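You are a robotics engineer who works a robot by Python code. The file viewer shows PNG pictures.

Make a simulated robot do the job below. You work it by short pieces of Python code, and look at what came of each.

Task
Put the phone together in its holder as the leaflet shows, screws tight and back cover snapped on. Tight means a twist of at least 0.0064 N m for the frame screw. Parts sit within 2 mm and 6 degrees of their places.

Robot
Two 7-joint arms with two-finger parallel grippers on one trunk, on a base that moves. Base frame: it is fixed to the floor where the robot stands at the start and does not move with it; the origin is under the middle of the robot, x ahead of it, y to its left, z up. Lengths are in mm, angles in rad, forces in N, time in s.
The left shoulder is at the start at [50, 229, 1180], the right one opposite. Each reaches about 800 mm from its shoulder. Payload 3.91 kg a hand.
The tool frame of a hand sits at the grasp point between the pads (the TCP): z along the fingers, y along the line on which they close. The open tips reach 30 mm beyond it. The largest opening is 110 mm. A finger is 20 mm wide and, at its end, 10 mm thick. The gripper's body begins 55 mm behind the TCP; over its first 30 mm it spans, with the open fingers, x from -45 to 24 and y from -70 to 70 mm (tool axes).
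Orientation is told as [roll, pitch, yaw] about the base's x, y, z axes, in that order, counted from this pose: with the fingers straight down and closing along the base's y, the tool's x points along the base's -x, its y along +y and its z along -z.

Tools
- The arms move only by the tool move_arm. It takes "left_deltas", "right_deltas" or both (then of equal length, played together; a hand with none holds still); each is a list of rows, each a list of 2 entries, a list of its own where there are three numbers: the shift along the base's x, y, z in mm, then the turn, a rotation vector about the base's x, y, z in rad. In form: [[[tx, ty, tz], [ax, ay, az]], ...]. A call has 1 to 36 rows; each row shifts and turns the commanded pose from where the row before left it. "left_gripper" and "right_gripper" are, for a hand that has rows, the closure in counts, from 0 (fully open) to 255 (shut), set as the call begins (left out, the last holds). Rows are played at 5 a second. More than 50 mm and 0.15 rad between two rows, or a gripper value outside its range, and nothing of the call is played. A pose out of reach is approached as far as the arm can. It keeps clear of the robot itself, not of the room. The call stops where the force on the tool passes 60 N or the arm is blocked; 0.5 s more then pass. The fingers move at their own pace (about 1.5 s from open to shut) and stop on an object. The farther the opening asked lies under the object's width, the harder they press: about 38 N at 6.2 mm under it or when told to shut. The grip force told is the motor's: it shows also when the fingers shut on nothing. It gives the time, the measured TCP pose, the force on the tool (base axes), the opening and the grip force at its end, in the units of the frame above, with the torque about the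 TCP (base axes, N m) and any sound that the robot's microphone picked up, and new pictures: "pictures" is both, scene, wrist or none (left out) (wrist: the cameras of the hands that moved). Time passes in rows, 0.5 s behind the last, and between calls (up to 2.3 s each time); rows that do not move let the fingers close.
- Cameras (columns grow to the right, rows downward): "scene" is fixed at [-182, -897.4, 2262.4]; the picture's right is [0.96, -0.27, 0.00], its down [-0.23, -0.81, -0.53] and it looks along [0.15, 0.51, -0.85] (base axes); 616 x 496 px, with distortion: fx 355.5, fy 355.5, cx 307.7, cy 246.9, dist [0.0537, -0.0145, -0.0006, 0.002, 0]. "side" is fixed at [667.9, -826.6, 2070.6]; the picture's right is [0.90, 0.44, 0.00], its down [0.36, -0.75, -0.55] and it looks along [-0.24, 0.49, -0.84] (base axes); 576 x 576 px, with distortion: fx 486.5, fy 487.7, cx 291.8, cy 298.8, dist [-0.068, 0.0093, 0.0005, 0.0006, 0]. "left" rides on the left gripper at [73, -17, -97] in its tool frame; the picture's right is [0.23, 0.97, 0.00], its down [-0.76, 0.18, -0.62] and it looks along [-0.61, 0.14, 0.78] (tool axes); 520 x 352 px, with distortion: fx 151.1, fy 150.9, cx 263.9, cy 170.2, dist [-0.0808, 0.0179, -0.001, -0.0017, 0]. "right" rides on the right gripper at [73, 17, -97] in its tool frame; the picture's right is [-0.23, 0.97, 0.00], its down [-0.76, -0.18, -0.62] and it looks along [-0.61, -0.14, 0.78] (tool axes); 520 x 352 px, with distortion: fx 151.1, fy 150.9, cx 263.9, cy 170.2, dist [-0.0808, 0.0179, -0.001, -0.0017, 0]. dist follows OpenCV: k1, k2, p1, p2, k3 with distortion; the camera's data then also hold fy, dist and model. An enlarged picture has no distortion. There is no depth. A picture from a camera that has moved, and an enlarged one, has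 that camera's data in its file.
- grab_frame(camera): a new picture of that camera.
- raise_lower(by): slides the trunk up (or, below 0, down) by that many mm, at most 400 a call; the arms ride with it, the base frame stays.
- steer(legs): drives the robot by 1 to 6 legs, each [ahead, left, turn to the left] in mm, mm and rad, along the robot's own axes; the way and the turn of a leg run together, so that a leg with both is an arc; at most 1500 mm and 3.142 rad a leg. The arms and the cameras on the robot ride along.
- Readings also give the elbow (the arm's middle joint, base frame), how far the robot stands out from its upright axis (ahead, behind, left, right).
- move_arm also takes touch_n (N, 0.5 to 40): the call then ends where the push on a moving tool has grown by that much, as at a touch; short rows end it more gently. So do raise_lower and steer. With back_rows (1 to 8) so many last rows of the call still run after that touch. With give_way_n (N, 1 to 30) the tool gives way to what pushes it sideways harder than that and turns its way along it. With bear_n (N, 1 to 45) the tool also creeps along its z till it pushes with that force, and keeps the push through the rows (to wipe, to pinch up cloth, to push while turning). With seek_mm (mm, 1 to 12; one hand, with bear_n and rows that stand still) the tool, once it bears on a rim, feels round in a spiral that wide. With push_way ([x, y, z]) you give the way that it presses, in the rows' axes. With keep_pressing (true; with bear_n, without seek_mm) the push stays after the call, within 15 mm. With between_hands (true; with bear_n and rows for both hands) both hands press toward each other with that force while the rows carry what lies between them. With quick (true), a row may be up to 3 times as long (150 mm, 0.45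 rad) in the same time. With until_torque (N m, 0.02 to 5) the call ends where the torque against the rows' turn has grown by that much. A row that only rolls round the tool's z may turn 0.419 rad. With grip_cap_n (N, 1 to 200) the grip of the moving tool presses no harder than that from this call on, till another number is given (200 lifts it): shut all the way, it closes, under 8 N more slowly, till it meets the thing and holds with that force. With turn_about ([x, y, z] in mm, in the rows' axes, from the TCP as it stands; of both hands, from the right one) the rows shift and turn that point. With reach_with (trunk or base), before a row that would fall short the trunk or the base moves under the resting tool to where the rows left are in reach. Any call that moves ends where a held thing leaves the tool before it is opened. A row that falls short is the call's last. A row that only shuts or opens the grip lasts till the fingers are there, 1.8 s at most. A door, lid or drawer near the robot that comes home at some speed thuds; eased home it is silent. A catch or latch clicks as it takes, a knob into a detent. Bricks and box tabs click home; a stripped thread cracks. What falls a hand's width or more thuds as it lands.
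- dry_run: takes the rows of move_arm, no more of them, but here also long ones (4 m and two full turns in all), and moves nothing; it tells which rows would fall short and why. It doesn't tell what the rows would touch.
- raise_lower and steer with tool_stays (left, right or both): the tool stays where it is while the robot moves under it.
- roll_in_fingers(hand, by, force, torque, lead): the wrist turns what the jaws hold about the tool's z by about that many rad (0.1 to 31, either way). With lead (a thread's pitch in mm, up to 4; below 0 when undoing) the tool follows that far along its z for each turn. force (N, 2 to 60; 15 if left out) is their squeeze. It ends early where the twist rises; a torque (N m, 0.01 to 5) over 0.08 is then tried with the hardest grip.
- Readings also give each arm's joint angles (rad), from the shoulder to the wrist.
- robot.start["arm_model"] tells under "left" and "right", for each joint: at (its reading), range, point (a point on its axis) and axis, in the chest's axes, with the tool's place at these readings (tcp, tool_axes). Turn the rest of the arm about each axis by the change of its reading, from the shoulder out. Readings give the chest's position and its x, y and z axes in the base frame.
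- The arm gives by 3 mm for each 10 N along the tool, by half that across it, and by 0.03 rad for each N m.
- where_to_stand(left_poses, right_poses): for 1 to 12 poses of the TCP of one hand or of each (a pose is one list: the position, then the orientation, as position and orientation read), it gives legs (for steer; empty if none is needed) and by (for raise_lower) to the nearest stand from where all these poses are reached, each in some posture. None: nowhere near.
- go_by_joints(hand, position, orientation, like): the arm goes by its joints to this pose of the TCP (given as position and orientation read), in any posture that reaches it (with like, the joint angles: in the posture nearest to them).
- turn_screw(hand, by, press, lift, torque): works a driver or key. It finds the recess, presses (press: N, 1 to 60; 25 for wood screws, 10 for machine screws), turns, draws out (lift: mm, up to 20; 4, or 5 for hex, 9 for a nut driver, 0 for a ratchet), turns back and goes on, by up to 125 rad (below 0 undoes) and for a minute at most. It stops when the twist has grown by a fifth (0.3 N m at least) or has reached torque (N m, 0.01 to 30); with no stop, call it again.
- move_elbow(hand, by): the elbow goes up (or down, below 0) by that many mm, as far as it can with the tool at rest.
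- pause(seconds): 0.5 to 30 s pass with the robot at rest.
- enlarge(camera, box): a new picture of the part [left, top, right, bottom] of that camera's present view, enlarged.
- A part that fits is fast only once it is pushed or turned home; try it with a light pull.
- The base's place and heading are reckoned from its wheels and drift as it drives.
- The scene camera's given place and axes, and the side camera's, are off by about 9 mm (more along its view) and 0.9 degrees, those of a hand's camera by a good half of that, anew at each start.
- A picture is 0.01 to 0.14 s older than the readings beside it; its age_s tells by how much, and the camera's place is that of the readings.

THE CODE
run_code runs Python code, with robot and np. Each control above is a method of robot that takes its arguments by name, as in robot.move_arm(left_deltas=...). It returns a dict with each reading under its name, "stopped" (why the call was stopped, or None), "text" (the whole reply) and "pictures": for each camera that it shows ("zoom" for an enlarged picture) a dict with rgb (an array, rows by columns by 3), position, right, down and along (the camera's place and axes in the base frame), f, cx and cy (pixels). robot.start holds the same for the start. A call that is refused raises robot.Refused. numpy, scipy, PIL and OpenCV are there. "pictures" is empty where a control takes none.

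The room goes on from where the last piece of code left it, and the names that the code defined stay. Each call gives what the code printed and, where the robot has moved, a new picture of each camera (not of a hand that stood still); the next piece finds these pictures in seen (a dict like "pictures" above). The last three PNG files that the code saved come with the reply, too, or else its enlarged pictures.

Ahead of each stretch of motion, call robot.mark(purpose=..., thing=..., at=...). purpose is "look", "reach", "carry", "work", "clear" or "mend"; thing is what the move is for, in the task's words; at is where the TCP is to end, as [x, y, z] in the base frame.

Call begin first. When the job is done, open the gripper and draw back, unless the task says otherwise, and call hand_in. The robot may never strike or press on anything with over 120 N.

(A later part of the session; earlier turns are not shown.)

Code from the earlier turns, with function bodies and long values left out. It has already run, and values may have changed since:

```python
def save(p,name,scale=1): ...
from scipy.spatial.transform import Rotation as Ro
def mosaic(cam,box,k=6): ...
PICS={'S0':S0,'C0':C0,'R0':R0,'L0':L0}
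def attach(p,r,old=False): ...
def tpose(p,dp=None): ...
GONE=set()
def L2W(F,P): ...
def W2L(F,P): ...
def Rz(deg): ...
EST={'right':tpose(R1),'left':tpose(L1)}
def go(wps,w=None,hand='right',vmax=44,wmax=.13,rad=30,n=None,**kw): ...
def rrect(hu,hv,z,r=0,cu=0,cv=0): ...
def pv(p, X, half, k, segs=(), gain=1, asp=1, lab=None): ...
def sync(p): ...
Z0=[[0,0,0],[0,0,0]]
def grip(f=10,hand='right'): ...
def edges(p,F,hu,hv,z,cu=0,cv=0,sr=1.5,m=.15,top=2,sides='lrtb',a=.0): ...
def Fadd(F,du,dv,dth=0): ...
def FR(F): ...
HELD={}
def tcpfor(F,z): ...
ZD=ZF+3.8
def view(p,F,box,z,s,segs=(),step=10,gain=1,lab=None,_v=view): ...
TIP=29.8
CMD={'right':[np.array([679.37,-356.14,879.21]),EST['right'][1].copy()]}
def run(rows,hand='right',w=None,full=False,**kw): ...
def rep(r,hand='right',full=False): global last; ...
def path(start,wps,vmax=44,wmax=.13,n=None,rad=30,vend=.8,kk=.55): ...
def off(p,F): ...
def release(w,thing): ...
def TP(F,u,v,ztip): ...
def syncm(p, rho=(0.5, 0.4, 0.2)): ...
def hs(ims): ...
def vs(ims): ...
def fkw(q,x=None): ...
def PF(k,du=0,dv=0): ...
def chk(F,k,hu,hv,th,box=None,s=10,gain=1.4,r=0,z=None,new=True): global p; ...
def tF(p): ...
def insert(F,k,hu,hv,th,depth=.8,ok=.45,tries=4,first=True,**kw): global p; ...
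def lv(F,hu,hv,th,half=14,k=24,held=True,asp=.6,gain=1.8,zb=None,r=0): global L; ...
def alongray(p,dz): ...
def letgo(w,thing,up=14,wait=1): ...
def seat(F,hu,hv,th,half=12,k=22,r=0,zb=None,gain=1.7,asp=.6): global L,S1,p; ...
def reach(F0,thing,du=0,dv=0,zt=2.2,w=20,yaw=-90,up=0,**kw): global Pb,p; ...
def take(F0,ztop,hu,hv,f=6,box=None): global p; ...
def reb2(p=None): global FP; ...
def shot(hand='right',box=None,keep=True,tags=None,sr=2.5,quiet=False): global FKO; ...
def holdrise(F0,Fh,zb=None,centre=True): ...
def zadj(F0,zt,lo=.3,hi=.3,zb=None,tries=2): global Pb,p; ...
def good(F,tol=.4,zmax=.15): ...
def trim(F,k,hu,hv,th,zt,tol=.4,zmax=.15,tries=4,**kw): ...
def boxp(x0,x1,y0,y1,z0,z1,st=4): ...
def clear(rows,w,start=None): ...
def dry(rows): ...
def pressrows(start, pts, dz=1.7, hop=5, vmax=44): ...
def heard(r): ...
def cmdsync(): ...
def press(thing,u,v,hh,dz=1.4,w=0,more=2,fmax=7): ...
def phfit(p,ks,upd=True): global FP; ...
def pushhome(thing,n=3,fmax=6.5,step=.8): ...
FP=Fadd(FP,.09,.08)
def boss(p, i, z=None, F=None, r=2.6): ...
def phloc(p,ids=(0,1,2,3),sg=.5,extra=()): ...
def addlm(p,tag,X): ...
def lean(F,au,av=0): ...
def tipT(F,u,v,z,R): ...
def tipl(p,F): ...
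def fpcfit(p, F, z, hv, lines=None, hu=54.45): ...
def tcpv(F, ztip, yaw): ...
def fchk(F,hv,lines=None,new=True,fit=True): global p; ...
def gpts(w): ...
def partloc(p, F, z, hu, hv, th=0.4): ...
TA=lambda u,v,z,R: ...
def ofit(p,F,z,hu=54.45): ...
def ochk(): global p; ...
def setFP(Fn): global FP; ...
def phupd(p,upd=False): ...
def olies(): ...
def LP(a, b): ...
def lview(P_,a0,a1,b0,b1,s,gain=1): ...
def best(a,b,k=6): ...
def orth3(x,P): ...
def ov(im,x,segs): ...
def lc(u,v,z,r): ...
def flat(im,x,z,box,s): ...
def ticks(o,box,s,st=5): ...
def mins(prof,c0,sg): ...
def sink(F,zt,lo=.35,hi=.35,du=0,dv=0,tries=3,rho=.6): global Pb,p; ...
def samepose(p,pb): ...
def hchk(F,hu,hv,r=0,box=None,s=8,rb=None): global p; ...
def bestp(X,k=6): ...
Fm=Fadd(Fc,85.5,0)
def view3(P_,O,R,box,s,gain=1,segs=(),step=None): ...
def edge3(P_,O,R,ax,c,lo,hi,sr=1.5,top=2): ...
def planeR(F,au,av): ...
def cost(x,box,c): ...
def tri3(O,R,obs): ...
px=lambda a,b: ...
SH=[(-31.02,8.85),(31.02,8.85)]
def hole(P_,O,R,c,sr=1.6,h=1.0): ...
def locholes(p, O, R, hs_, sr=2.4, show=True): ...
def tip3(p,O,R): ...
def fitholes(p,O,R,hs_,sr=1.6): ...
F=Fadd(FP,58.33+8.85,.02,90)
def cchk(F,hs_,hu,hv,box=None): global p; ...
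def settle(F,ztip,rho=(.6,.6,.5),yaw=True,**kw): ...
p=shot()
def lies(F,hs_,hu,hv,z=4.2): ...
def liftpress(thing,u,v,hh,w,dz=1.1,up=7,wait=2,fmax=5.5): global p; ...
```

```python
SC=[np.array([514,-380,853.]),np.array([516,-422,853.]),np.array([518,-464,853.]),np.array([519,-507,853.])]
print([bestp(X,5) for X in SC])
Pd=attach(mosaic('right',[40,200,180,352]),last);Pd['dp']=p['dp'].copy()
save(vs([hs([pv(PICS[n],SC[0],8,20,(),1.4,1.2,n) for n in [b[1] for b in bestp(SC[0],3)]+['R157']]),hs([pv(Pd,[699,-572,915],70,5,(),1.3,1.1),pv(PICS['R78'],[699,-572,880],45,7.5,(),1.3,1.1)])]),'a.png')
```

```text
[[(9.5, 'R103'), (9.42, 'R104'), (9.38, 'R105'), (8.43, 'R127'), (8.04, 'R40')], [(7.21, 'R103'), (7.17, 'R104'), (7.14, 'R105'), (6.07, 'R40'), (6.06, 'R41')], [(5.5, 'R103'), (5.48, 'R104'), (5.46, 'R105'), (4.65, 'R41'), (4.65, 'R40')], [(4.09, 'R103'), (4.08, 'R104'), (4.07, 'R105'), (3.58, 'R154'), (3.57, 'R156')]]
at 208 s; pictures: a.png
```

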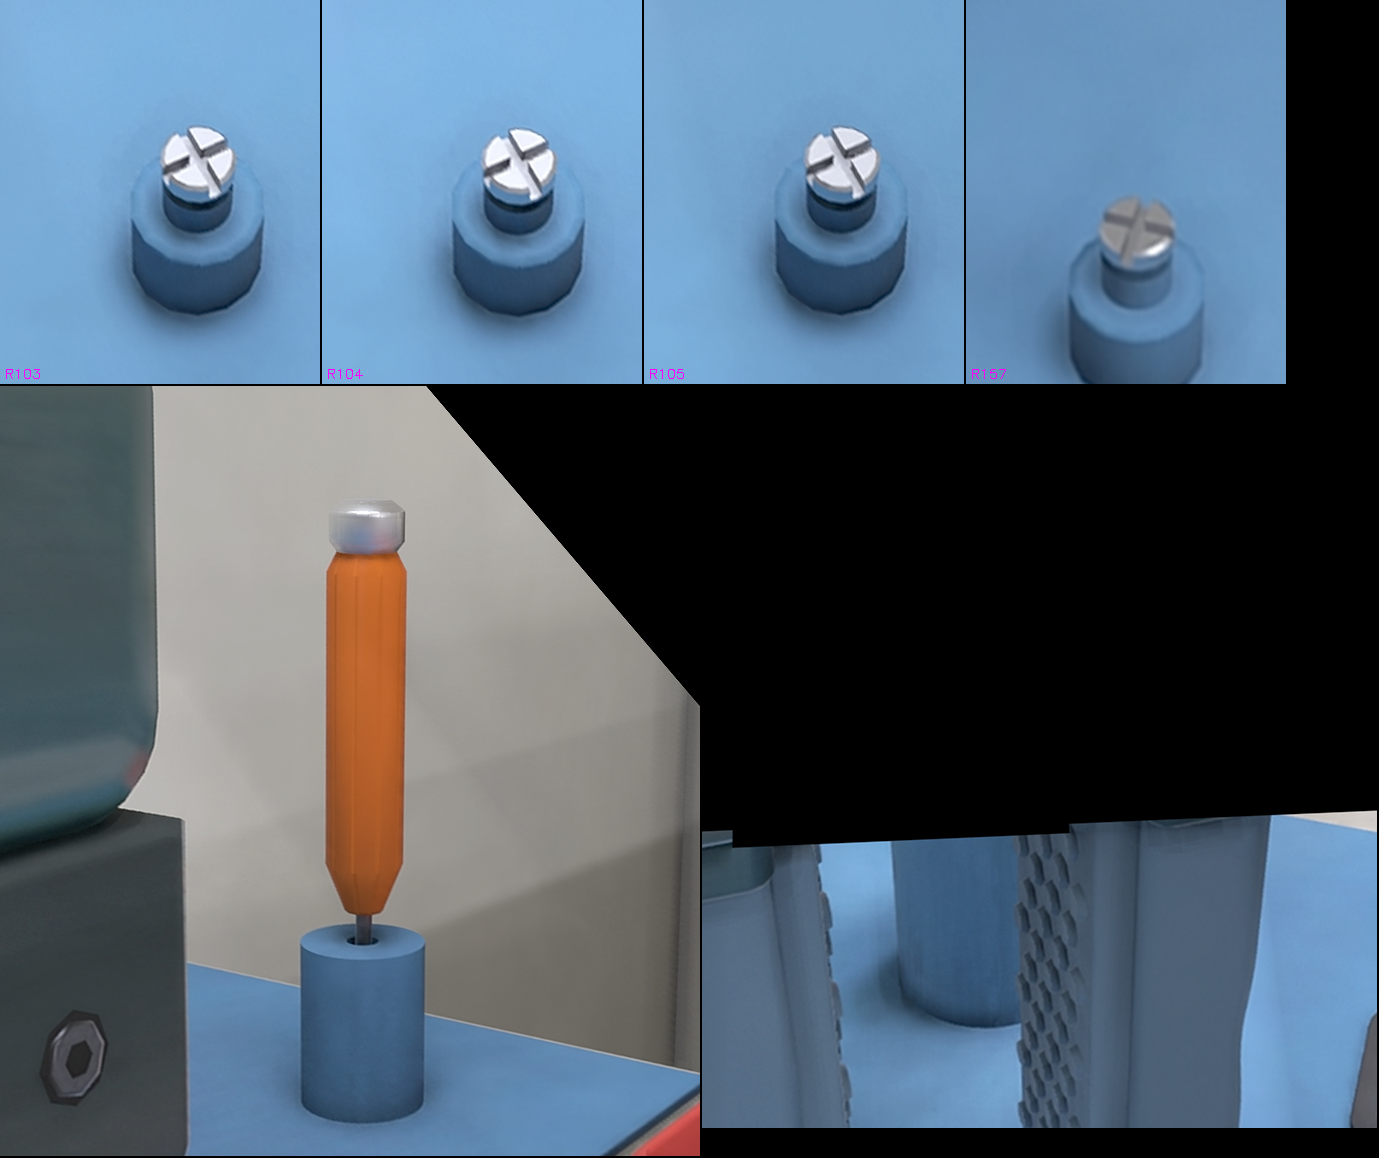

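```python
MH=[(-21.75,21.75),(21.75,-21.75)];Om=L2W(Fm,[-.4,-.1,850.9])[0];Rm=FR(Fm)
for n in('R78','R41','S0'): O_,R_=fitholes(PICS[n],Om,Rm,MH);print(n,W2L(Fm,O_),np.degrees(np.arctan2(R_[1,1],R_[0,1])))
Om,Rm=fitholes(PICS['R78'],Om,Rm,MH);Fm=[Om[0],Om[1],np.degrees(np.arctan2(Rm[1,1],Rm[0,1]))];edges(PICS['R78'],Fm,25.7,26,850.9,m=.3)
EM=np.array([1.1,.6,-.8]);syncm(p,(0,0,0));T1=EST['right'][0]+[2,-3,12];T=TP(Fm,0,0,849.55)
wps=[([T[0]-25,T[1]+22,T[2]+28],Rz(Fm[2])),(T+[0,0,9],None),(T,None)]
clear(path((T1,EST['right'][1]),wps,rad=30),62,(T1,EST['right'][1]))
robot.mark(purpose='clear',thing='SUB cover',at=T1.tolist());run([[[0,0,3],[0,0,0]],[[2,-3,9],[0,0,0]]])
p=shot();lies(F,SH,35.5,13.1);Ps=p
rows=path(EST['right'],wps,rad=30);robot.mark(purpose='reach',thing='MAIN cover',at=T.tolist());run(rows,w=62,grip_cap_n=40)
p=shot();Pb=p;ih=locholes(p,Om,Rm,MH);o=tip3(p,Om,Rm)
save(vs([view3(p,Om,Rm,(-45,45,-35,35),9,1.5,[rrect(25.7,26,0,3)],5),ih]),'b.png')
```

```text
holes [[-0.13, -0.17], [0.02, -0.3]] scale 1.0031
R78 [[ -0.45  -0.33 850.9 ]] 2.614615980747194
holes [[-0.06, -0.18], [0.08, -0.14]] scale 1.0012
R41 [[ -0.39  -0.26 850.9 ]] 2.716708060963699
holes [[-0.3, -0.22], [-0.02, -0.22]] scale 1.0032
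S0 [[ -0.56  -0.32 850.9 ]] 2.7861566841755465
holes [[-0.13, -0.17], [0.02, -0.3]] scale 1.0031
   l -25.70 [(-25.68, -293)] | [(-25.68, -258)]
   r 25.70 [(25.56, -122), (25.88, -162)] | [(25.56, -129), (25.84, -236)]
   t 26.00 [(26.58, -340), (27.1, -244)] | [(26.58, -383), (27.14, -262)]
   b -26.00 [(-25.66, -205)] | [(-25.66, -196)]
12 rows; clearance {'leaflet': (80.0, 2), 'wall': (60.7, 11), 'driver': (47.4, 7), 'table': (6.5, 11)}
t 209.2 pos [566.1, -298.1, 903.4] F [0.4, 0.6, -0.8] M [0.0, -0.03, 0.0] w 2.1 g 0.1
R158 n 43 med 0.20 TCP [ 566.9  -297.08  903.39] -fk [ 0.37  0.12 -0.02] vs aim [-0.27  1.02 -1.09] e [ 0.83  1.62 -1.89]
holes [[0.08, -0.14], [1.3, 0.7]] scale 1.0198
lies [0.81 0.28] 0.76
t 211.5 pos [765.0, -485.8, 887.0] F [-0.2, -0.2, 0.5] M [0.03, 0.04, 0.02] w 62.1 g 0.2
    ['right hand out of reach, approached as far as the arm can: row 9 (row 9: joint 7 at its end (1 is at the shoulder); short by 3.0 mm and 0.0 rad)']
   (estimate reset to the reading)
R159 n 10 med 0.28 TCP [ 765.47 -485.48  888.02] -fk [ 0.02  1.02 -0.32] vs aim [0.47 0.32 1.02] e [-0.02  1.17  7.87]
holes [(array([-0.06,  0.1 ]), 0.58), (array([0.18, 0.01]), 0.85)] hand [ 0.24  0.   -0.48]
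tip centre in part [-0.63 -0.91  6.84] lean [-0.12  0.03] yaw 0.11
at 211 s; pictures: scene, right, side, a.png, b.png
```

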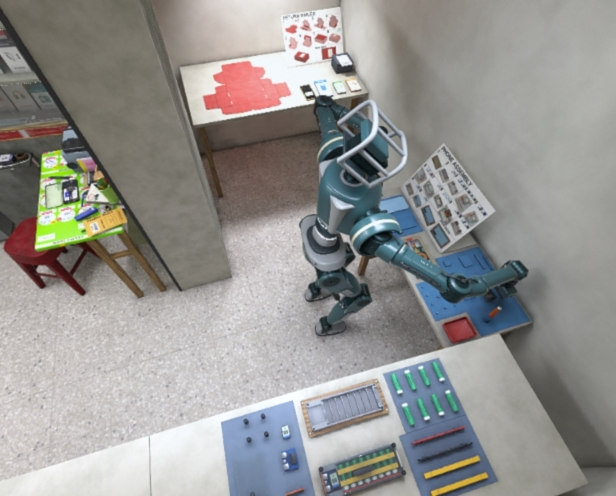

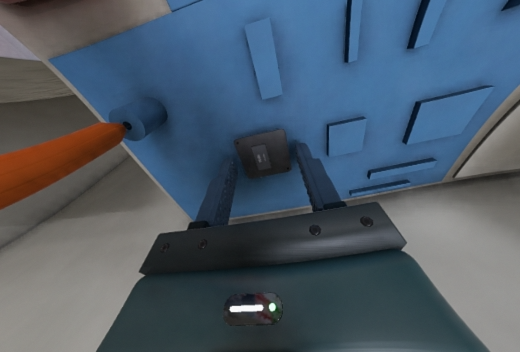

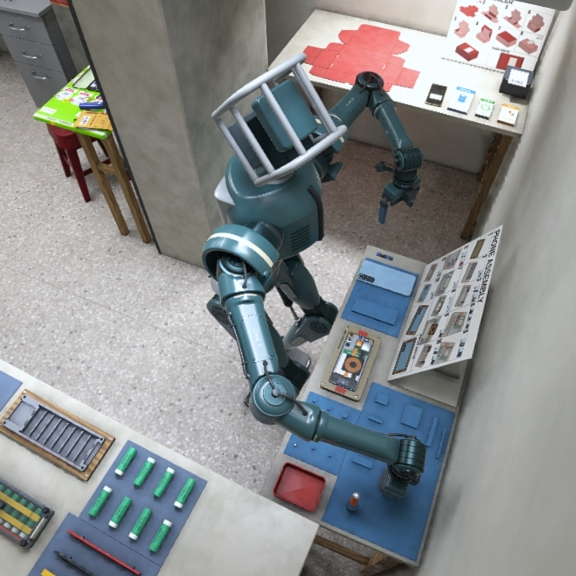

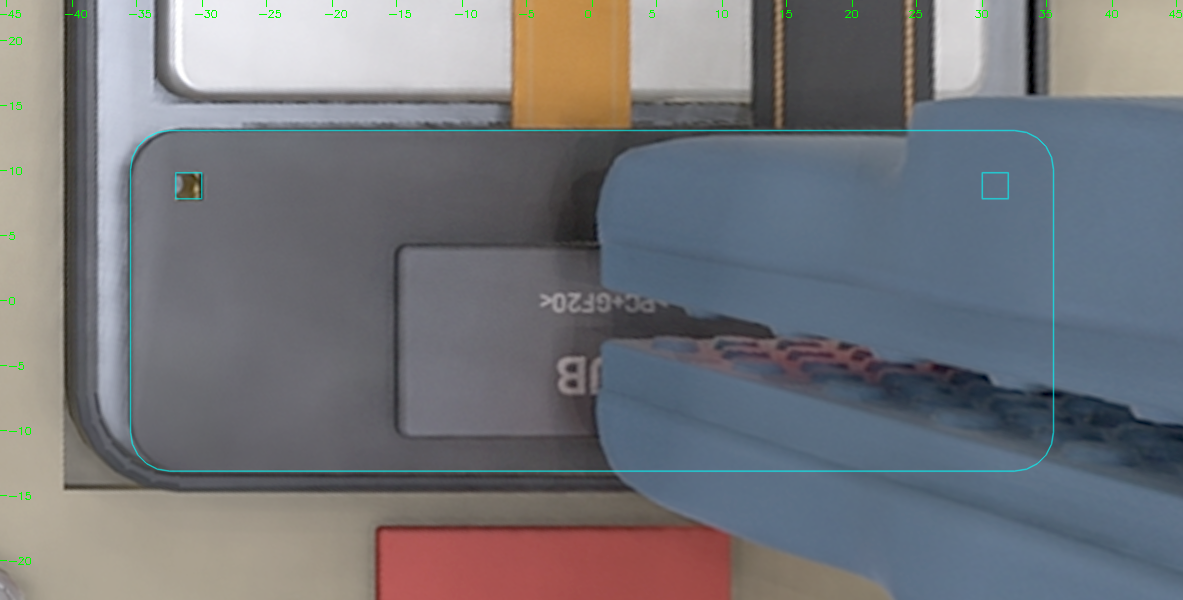

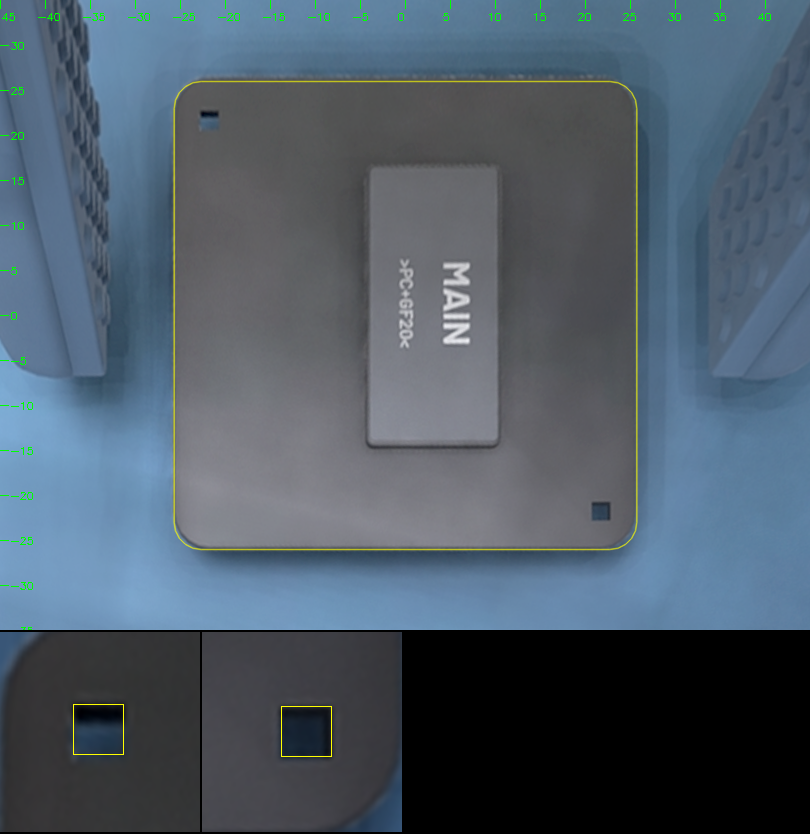

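```python
print(last['text']);print(robot.start['arm_model']['right'][6] if isinstance(robot.start['arm_model']['right'],list) else {k:v for k,v in robot.start['arm_model']['right'].items()})
dry([[[0,0,-3],[0,0,0]],[[0,0,-3],[0,0,0]],[[0,0,-2.2],[0,0,0]]])
dry([[[0,0,-3],[0,0,-.02]],[[0,0,-3],[0,0,-.02]],[[0,0,-2.2],[0,0,0]]]);save(p,'a.png',.1)
```

```text
time_s: 211.5
left_position: [501.7, 263.8, 960.3]
left_orientation: [-0.003, -0.002, -0.493]
left_force: [-0.3, -0.6, 0.7]
left_moment: [-0.02, -0.01, 0.01]
left_gripper_width: 110.0
left_grip_force: 0.0
left_joint angles: [1.517, 1.532, -1.648, 2.41, -1.669, 1.482, -2.761]
left_elbow: [295.3, 479.6, 1179.4]
right_position: [765.0, -485.8, 887.0]
right_orientation: [0.004, -0.001, 0.046]
right_force: [-0.2, -0.2, 0.5]
right_moment: [0.03, 0.04, 0.02]
right_gripper_width: 62.1
right_grip_force: 0.2
right_joint angles: [1.374, 0.913, -1.587, 1.075, -1.595, 1.363, -3.011]
right_elbow: [473.9, -518.7, 1139.9]
right hand out of reach, approached as far as the arm can: row 9 (row 9: joint 7 at its end (1 is at the shoulder); short by 3.0 mm and 0.0 rad)
right joints allow a turn about the tool's z of: [5.934, 0.0]
trunk travel left (down, up): [-400.0, 103.0]
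robot x, y, heading: [217.5, -61.5, 0.012]
stands out: [590.0, 295.0, 600.0, 521.0]
chest position: [216.9, -58.1, 1180.9]
chest axes: [[1.0, 0.0091, -0.0003], [-0.0091, 1.0, 0.0002], [0.0003, -0.0002, 1.0]]
{'at': [0.88855, 1.39871, -0.46356, 2.18864, -1.40272, 1.98461, -2.37819], 'range': [[-1.15192, 2.96706], [-0.40143, 2.56563], [-2.56563, 2.56563], [0.03491, 2.51327], [-2.86234, 2.86234], [-2.00713, 2.00713], [-3.00197, 3.00197]], 'point': [[50.0, -164.6, 0.0], [50.0, -229.0, 0.0], [62.4, -320.6, -10.0], [109.3, -532.9, -25.1], [185.5, -487.3, 16.5], [320.4, -358.1, 98.5], [320.4, -358.2, 43.5]], 'axis': [[0.0, -1.0, 0.0], [-0.6305, 0.0, -0.7762], [0.1329, -0.9852, -0.108], [-0.402, -0.1532, 0.9027], [0.6615, 0.6331, 0.402], [-0.6914, 0.7225, -0.0001], [0.0, -0.0001, -1.0]], 'slides': [False, False, False, False, False, False, False], 'tcp': [320.4, -358.2, -91.5], 'tool_axes': [[-1.0, 0.0, 0.0], [0.0, 1.0, -0.0001], [0.0, -0.0001, -1.0]]}
every row is in reach
every row is in reach
at 211 s; pictures: scene, side, a.png
```

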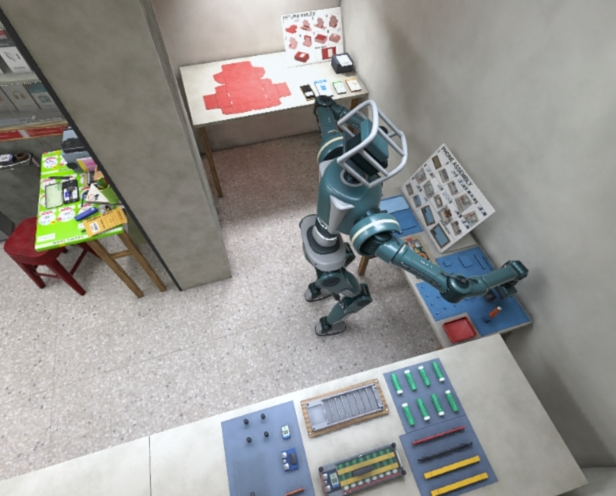

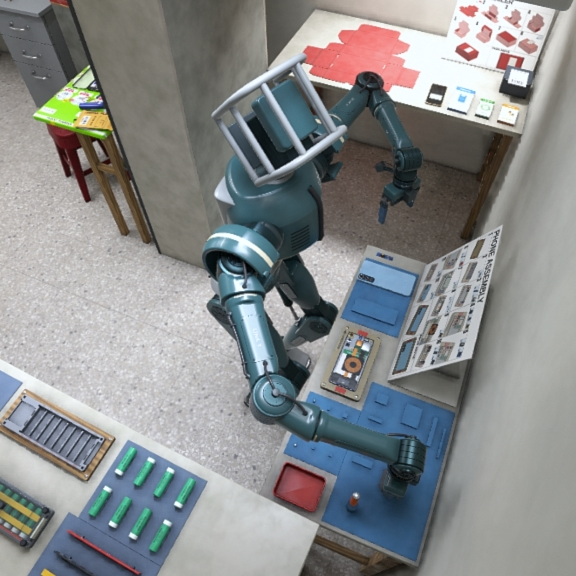

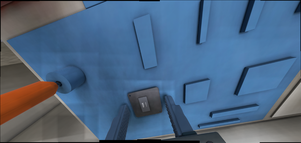

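```python
sync(p);T=TP(Fm,0,0,849.6);go([(T,None)],vmax=4,n=1)
p=shot();Pb=p;ih=locholes(p,Om,Rm,MH);o=tip3(p,Om,Rm);print(last['right_joint angles'])
CMD['right']=[tpose(p)[0]-EM,tpose(p)[1]];p['CMD']=[a.copy() for a in CMD['right']]
if -2.0<o[2]<-1.05:
    GONE.add('main');sync(p);grip(5);p=shot();samepose(p,Pb);o=tip3(p,Om,Rm);Oh,Rh=fitholes(p,Om+Rm[:,0]*o[0],Rm,MH)
    save(view3(p,Oh,Rh,(-45,45,-35,35),9,1.5,[rrect(25.7,26,0,3)],5),'a.png')
else: save(ih,'a.png')
```

```text
t 212.5 pos [763.4, -486.1, 879.1] F [-0.2, 0.1, -0.5] M [0.01, 0.03, -0.02] w 62.1 g 0.0
R160 n 11 med 0.30 TCP [ 765.11 -484.25  880.03] -fk [-0.05  0.52 -0.23] vs aim [-1.48  1.8   0.63] e [-1.25  2.98  8.02]
holes [(array([-0.  ,  0.05]), 0.61), (array([0.07, 0.09]), 0.88)] hand [-0.04  0.02 -0.06]
tip centre in part [-1.94 -1.4  -0.73] lean [0.06 0.1 ] yaw 0.08
[1.358, 0.909, -1.587, 1.073, -1.597, 1.344, -3.009]
at 213 s; pictures: scene, right, side, a.png
```

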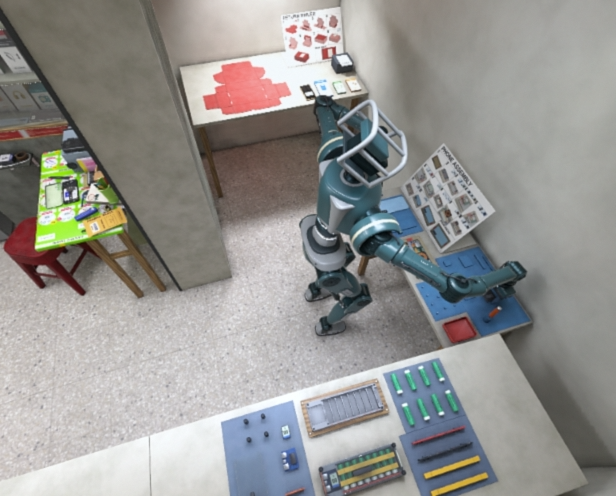

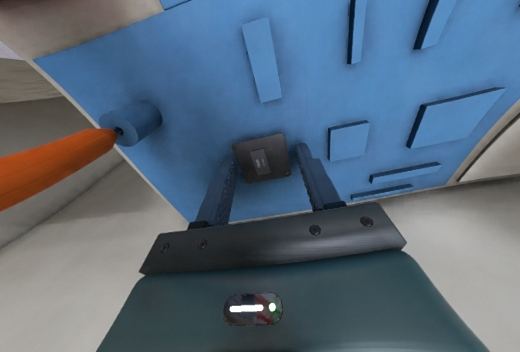

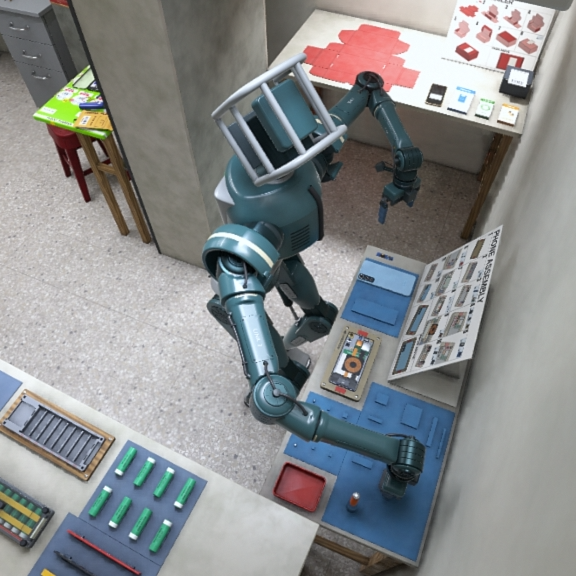

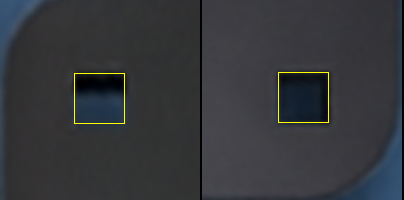

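```python
sync(p);run([[(Rm@[1.2,.7,-.6]).tolist(),[0,0,0]],Z0])
p=shot();Pb=p;ih=locholes(p,Om,Rm,MH);o=tip3(p,Om,Rm)
if -2.2<o[2]<-1.05:
    GONE.add('main');sync(p);grip(5);p=shot();samepose(p,Pb);o=tip3(p,Om,Rm);Oh,Rh=fitholes(p,Om+Rm[:,0]*o[0],Rm,MH)
    save(view3(p,Oh,Rh,(-45,45,-35,35),9,1.5,[rrect(25.7,26,0,3)],5),'a.png')
else: save(ih,'a.png')
```

```text
t 213.4 pos [765.0, -486.7, 880.0] F [0.6, -0.7, -0.5] M [-0.02, -0.02, -0.03] w 62.1 g 0.0
R161 n 10 med 0.25 TCP [ 765.52 -486.15  879.81] -fk [ 0.16  0.5  -0.03] vs aim [-0.31 -0.75  0.44] e [ 0.79 -0.15 -0.36]
holes [(array([-0.03,  0.1 ]), 0.59), (array([0.1 , 0.09]), 0.86)] hand [ 0.04  0.   -0.21]
tip centre in part [ 0.19 -1.09 -1.09] lean [-0.11 -0.28] yaw 0.52
t 215.1 pos [765.0, -486.7, 880.0] F [-0.07, -0.06, 0.1] M [-0.03, 0.0, 0.01] w 51.1 g 4.2
R162 n 0 med -1.00 TCP [ 765.39 -486.99  879.84] -fk [0. 0. 0.] vs aim [-0.16 -0.85  0.23] e [ 0.67 -0.99 -0.33]
fk change [ 0.03 -0.34 -0.  ]
tip centre in part [ 0.36 -1.08 -1.1 ] lean [-0.11 -0.28] yaw 0.52
holes [[0.06, 0.37], [-0.28, -0.24]] scale 1.0031
at 215 s; pictures: scene, right, side, a.png
```

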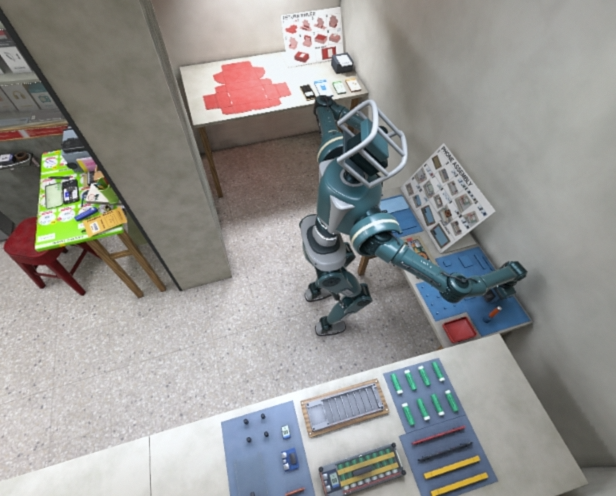

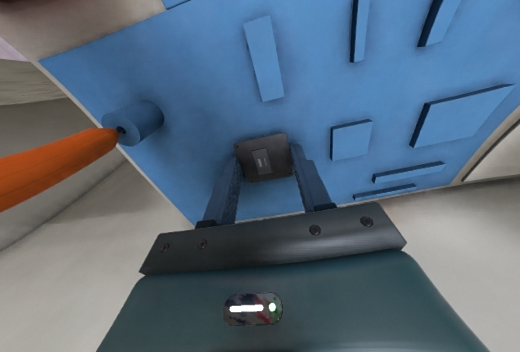

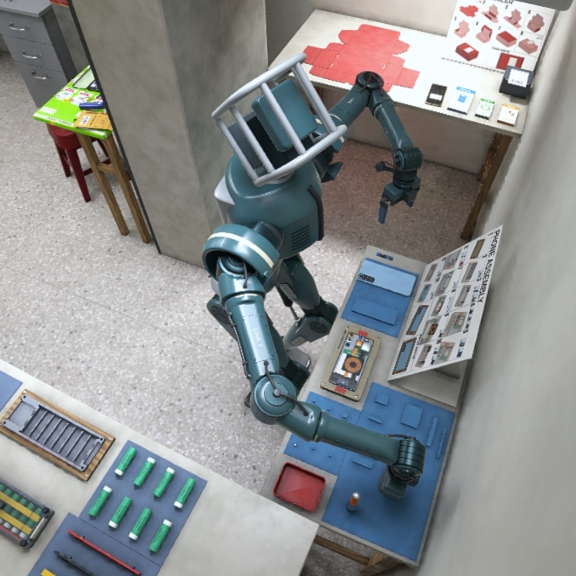

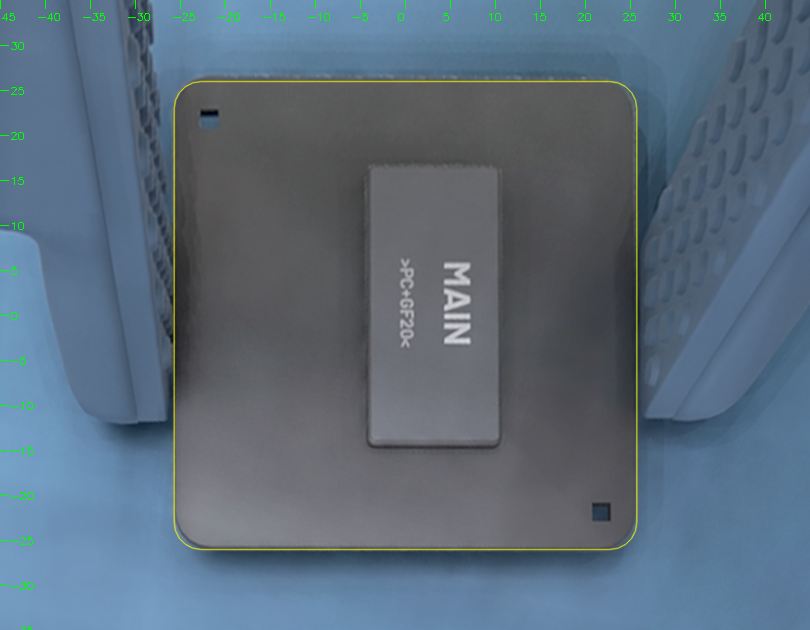

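```python
T_,R_=tpose(p);HELD['t']=R_.T@(Oh-T_);HELD['R']=R_.T@Rh;print(HELD['t'])
F=Fadd(FP,-55,8.75);syncm(p,(.3,.3,.3));T,R=tcpfor(F,ZD+8);T0,R0_=EST['right']
rows=path(EST['right'],[(T0+[-3,2,26],Rz(0)),([590,-320,T0[2]+36],R),([T[0],T[1]-6,T[2]+16],None),(T,None)],rad=25,vmax=40,wmax=.148);clear(rows,52);dry(rows)
robot.mark(purpose='carry',thing='MAIN cover',at=(T-[0,0,3]).tolist());run(rows);cchk(F,MH,25.7,26)
```

```text
[-1.15  0.11 28.7 ]
16 rows; clearance {'leaflet': (83.6, 8), 'wall': (61.2, 0), 'driver': (46.2, 1), 'table': (8.2, 0)}
every row is in reach
t 218.4 pos [565.0, -173.0, 894.9] F [0.0, 0.3, -0.1] M [0.01, -0.01, 0.01] w 51.1 g 4.0
   (trunk moved)
R163 n 26 med 0.16 TCP [ 565.6  -173.27  895.12] -fk [0.14 0.05 0.61] vs aim [0.6  1.97 0.44] e [ 1.63  2.3  -0.29]
holes [[-0.06, 0.05], [0.08, -0.07]] scale 1.0031
held part in target frame [ -2.03   0.64 866.42] turn about u,v,z [-0.08  0.16  0.57]
top 8.44 tips 7.34 over deck
at 218 s; pictures: scene, right, side, a.png
```

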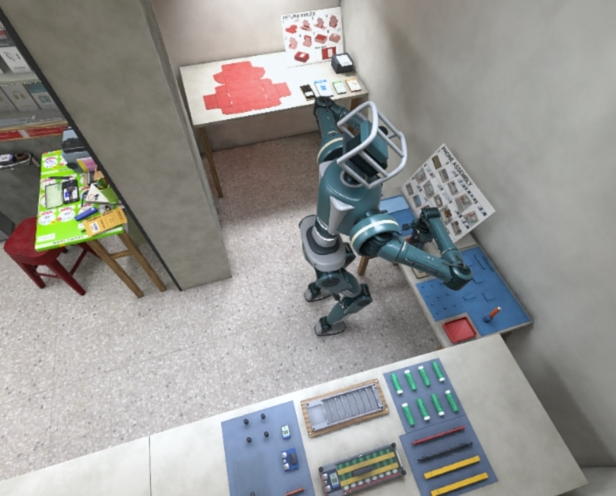

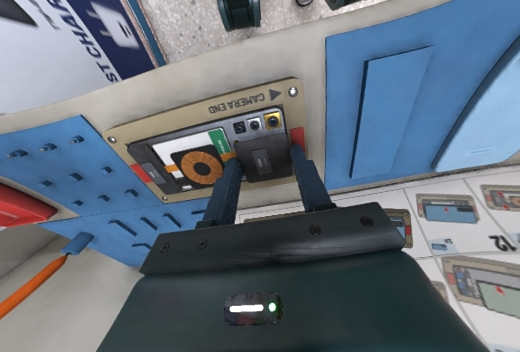

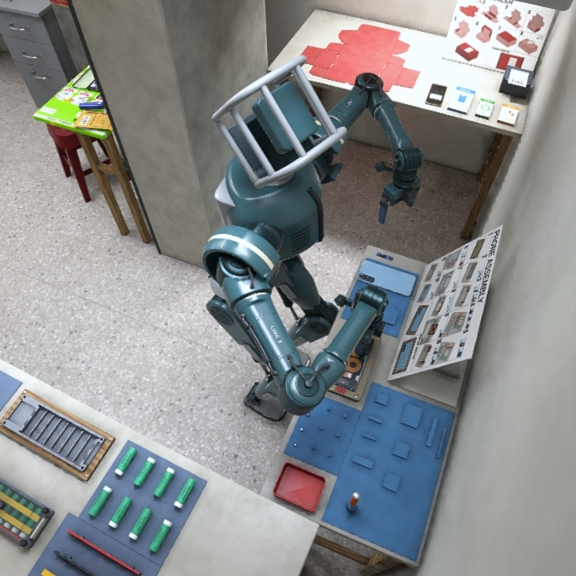

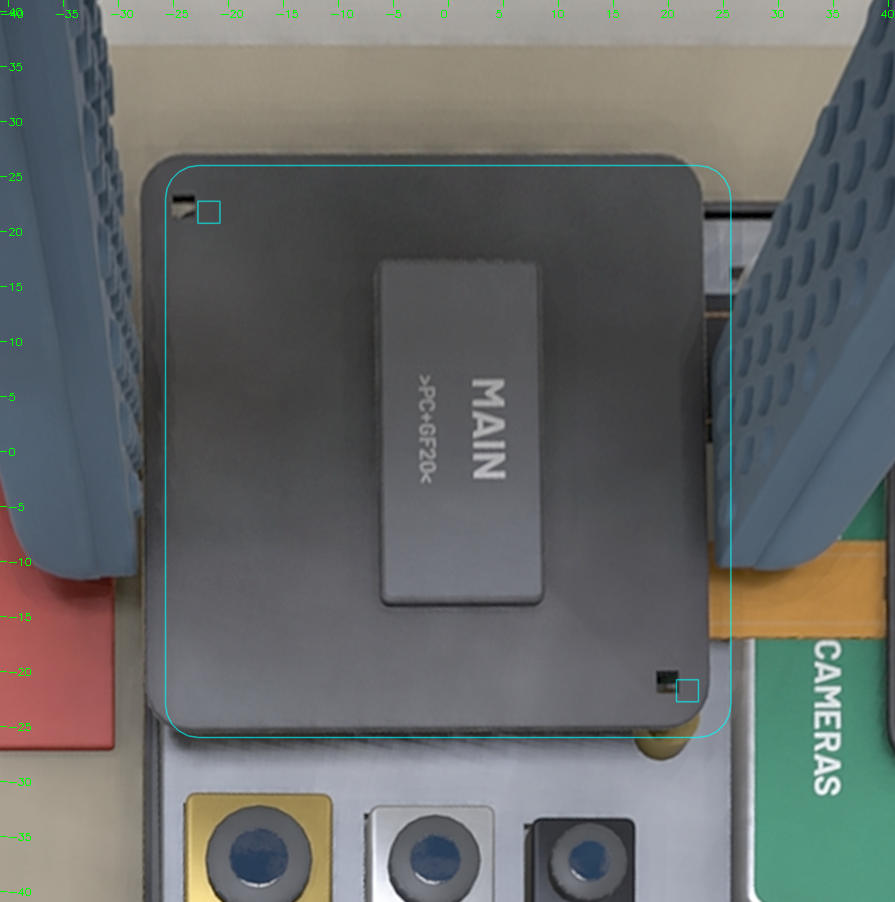

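```python
print(last['right_elbow'],last['right_joint angles'])
EM=np.array([1.4,1.7,-.5]);FKO=tpose(p)[0]-fkw(p['q'])[0]
settle(F,ZD+4.0);cchk(F,MH,25.7,26);o=off(p,F)
if max(abs(o[0]),abs(o[1]))>.5 or o[2]>ZD+5.7:
    settle(F,ZD+3.9,rho=(.7,.7,.6));cchk(F,MH,25.7,26)
```

```text
[515.7, -468.6, 1119.3] [1.342, 0.696, -1.644, 2.133, -1.836, 1.482, -1.737]
t 219.3 pos [564.3, -176.4, 891.9] F [0.3, 1.2, 0.5] M [-0.02, 0.03, 0.01] w 51.1 g 4.1
R164 n 25 med 0.16 TCP [ 564.88 -175.62  891.56] -fk [ 0.48 -0.01  0.49] vs aim [-0.18 -0.3  -0.22] e [ 1.36  1.76 -0.61]
holes [[-0.07, 0.09], [0.05, -0.08]] scale 1.0033
held part in target frame [  0.27  -0.19 862.85] turn about u,v,z [-0.08  0.19  0.04]
top 4.88 tips 3.78 over deck
at 219 s; pictures: scene, right, side, a.png
```

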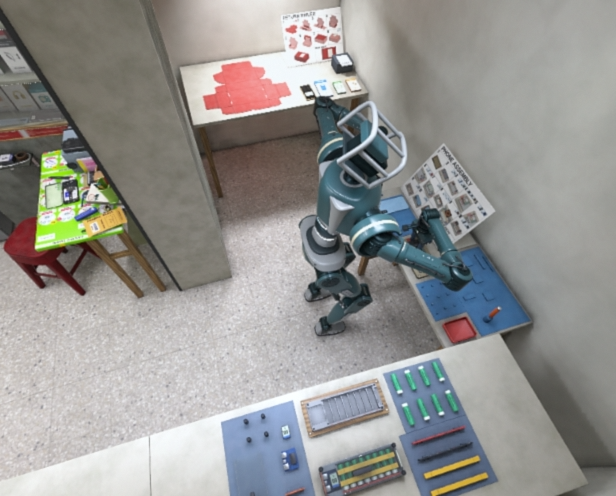

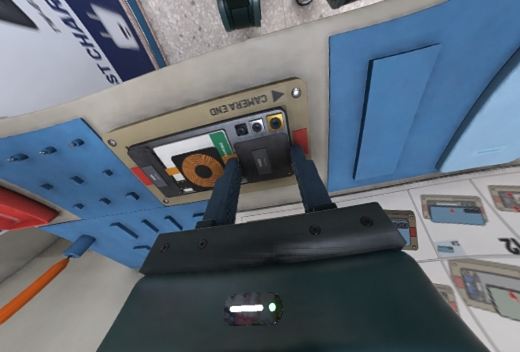

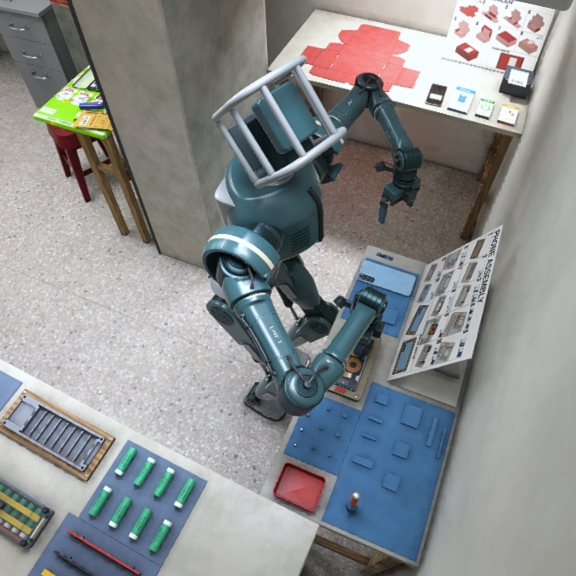

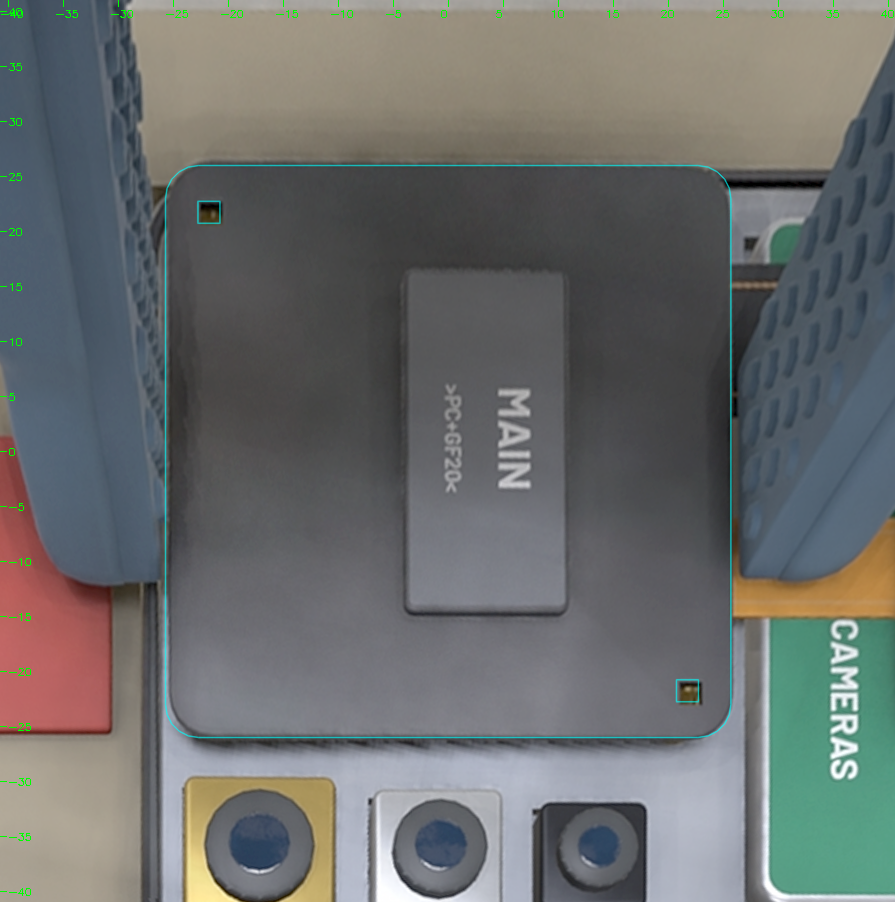

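```python
release(56,'MAIN cover');p=shot();o=lies(F,MH,25.7,26)
def liftpress(thing,u,v,hh,w,dz=1.1,up=7,wait=1,fmax=5.5):
    global p
    sync(p);robot.mark(purpose='work',thing=thing,at=TP(FP,u,v,ZD+hh).tolist())
    run([[[0,0,up*.45],[0,0,0]],[[0,0,up*.55],[0,0,0]]]);cmdsync()
    T0,R0_=EST['right'];A=TP(FP,u,v,ZD+hh+1.7)
    r=run([Z0]*wait+path((T0,R0_),[([A[0],A[1],T0[2]],None),(A,None)],vmax=8,rad=3,vend=1.5,kk=.7)+[[[0,0,-1.25-dz*.5],[0,0,0]],[[0,0,-dz*.5],[0,0,0]],Z0],w=w,grip_cap_n=200);ok=bool(heard(r))
    for i in range(3):
        if ok or r['right_force'][2]>fmax: break
        r=run([[[0,0,-.9],[0,0,0]],Z0]);ok=bool(heard(r))
    print(thing,'snapped' if ok else 'NO SNAP');p=shot();tipl(p,FP)
if max(abs(o[0]),abs(o[1]))<.7:
    liftpress('MAIN cover',-51.5,12.5,5.5,6,up=8,dz=1.0,wait=0);lies(F,MH,25.7,26)
```

```text
t 219.9 pos [563.0, -176.4, 891.4] F [0.27, -0.15, -0.19] M [-0.01, 0.04, 0.01] w 56.3 g 0.0
R165 n 25 med 0.13 TCP [ 564.6  -176.5   891.49] -fk [-0.21  0.04  0.2 ] vs aim [-0.45 -1.18 -0.29] e [ 1.08  0.88 -0.68]
holes [[0.66, -0.21], [0.99, -0.14]] scale 1.0030
lies [ 0.82 -0.17] 0.26
at 220 s; pictures: scene, right, side, a.png
```

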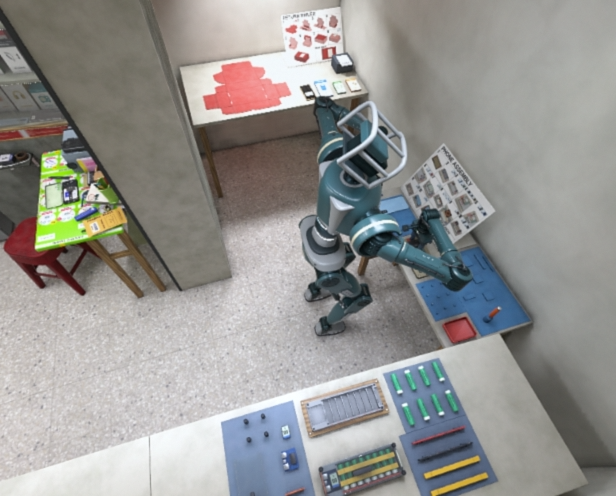

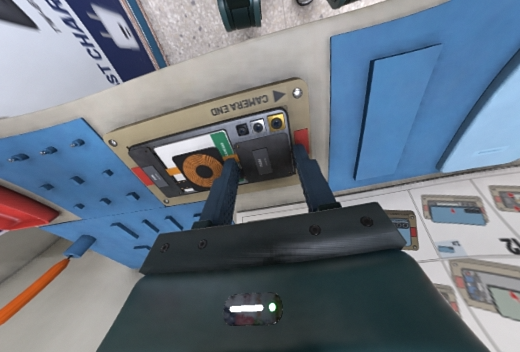

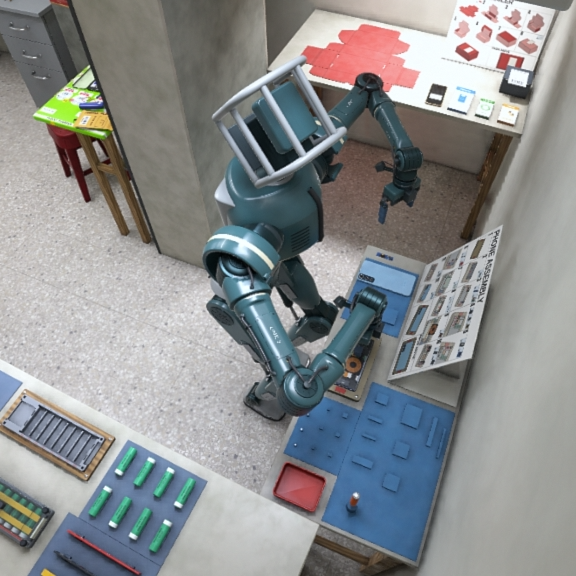

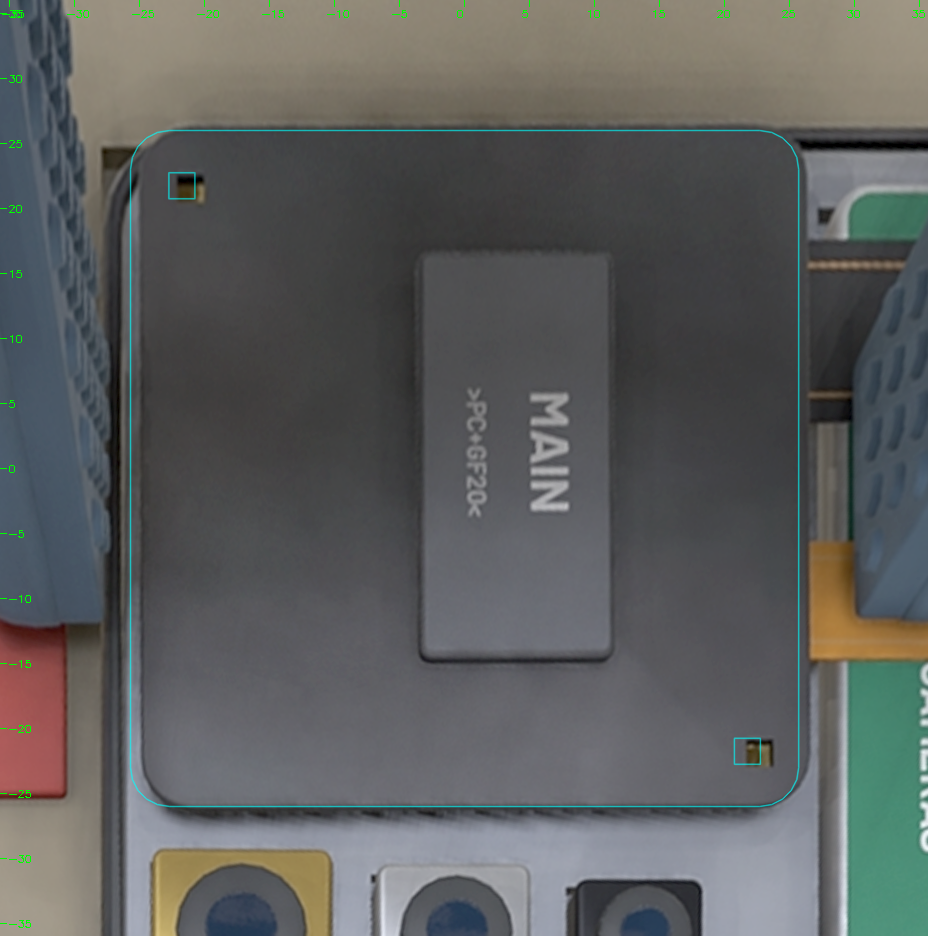

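```python
liftpress('MAIN cover',-51.5,12.5,5.5,6,up=8,dz=1.0,wait=0);lies(F,MH,25.7,26)
```

```text
t 220.7 pos [563.4, -175.4, 899.3] F [0.3, -0.5, 0.3] M [-0.02, -0.01, 0.0] w 56.3 g 0.1
t 221.8 pos [568.9, -179.1, 893.2] F [-1.1, 1.6, 2.5] M [0.05, 0.0, 0.05] w 6.5 g 0.8
    ['heard: snap']
MAIN cover snapped
R166 n 32 med 0.23 TCP [ 569.7  -178.13  893.83] -fk [-1.09  0.46 -0.03] vs aim [-0.29  0.41  1.1 ] e [1.11 2.11 0.6 ]
tip centre [-51.91  12.18 864.03] lean about u,v [-0.08 -0.02] yaw diff 0.21
holes [[0.01, 0.23], [0.33, 0.25]] scale 1.0034
lies [0.17 0.24] 0.22
at 222 s; pictures: scene, right, side, a.png
```

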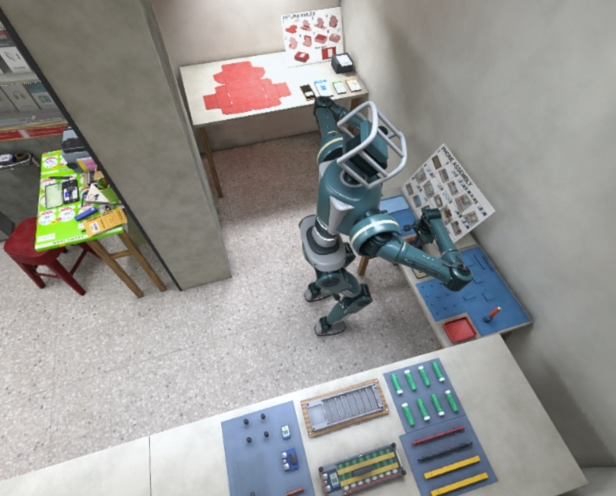

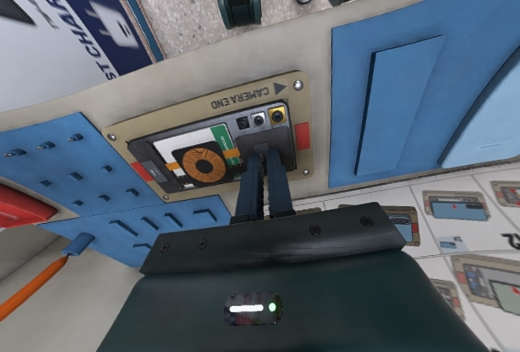

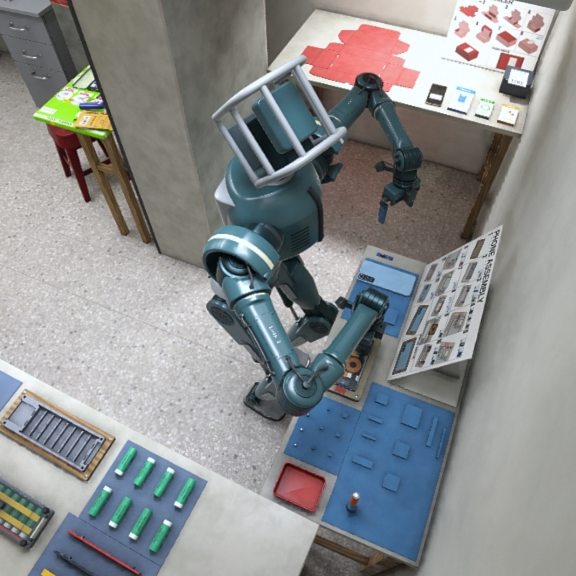

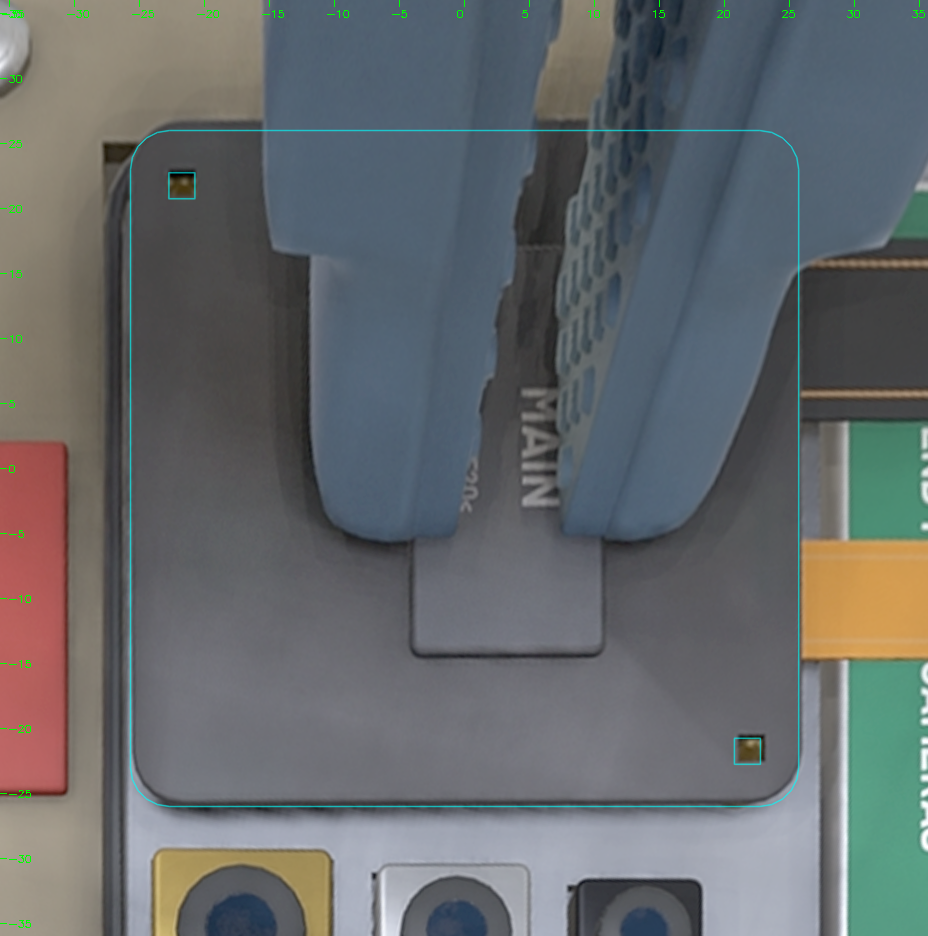

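```python
ns=['R103','R127','R154','R151','R40','S0']
rowsim=[]
for i in range(4):
    Fx=[SC[i][0],SC[i][1],2.68]
    rowsim.append(hs([view(PICS[n],Fx,(-7,7,-7,7),851.5,18,(),2,1.2,n) for n in ns]))
save(vs(rowsim),'a.png')
```

```text
at 222 s; pictures: a.png
```

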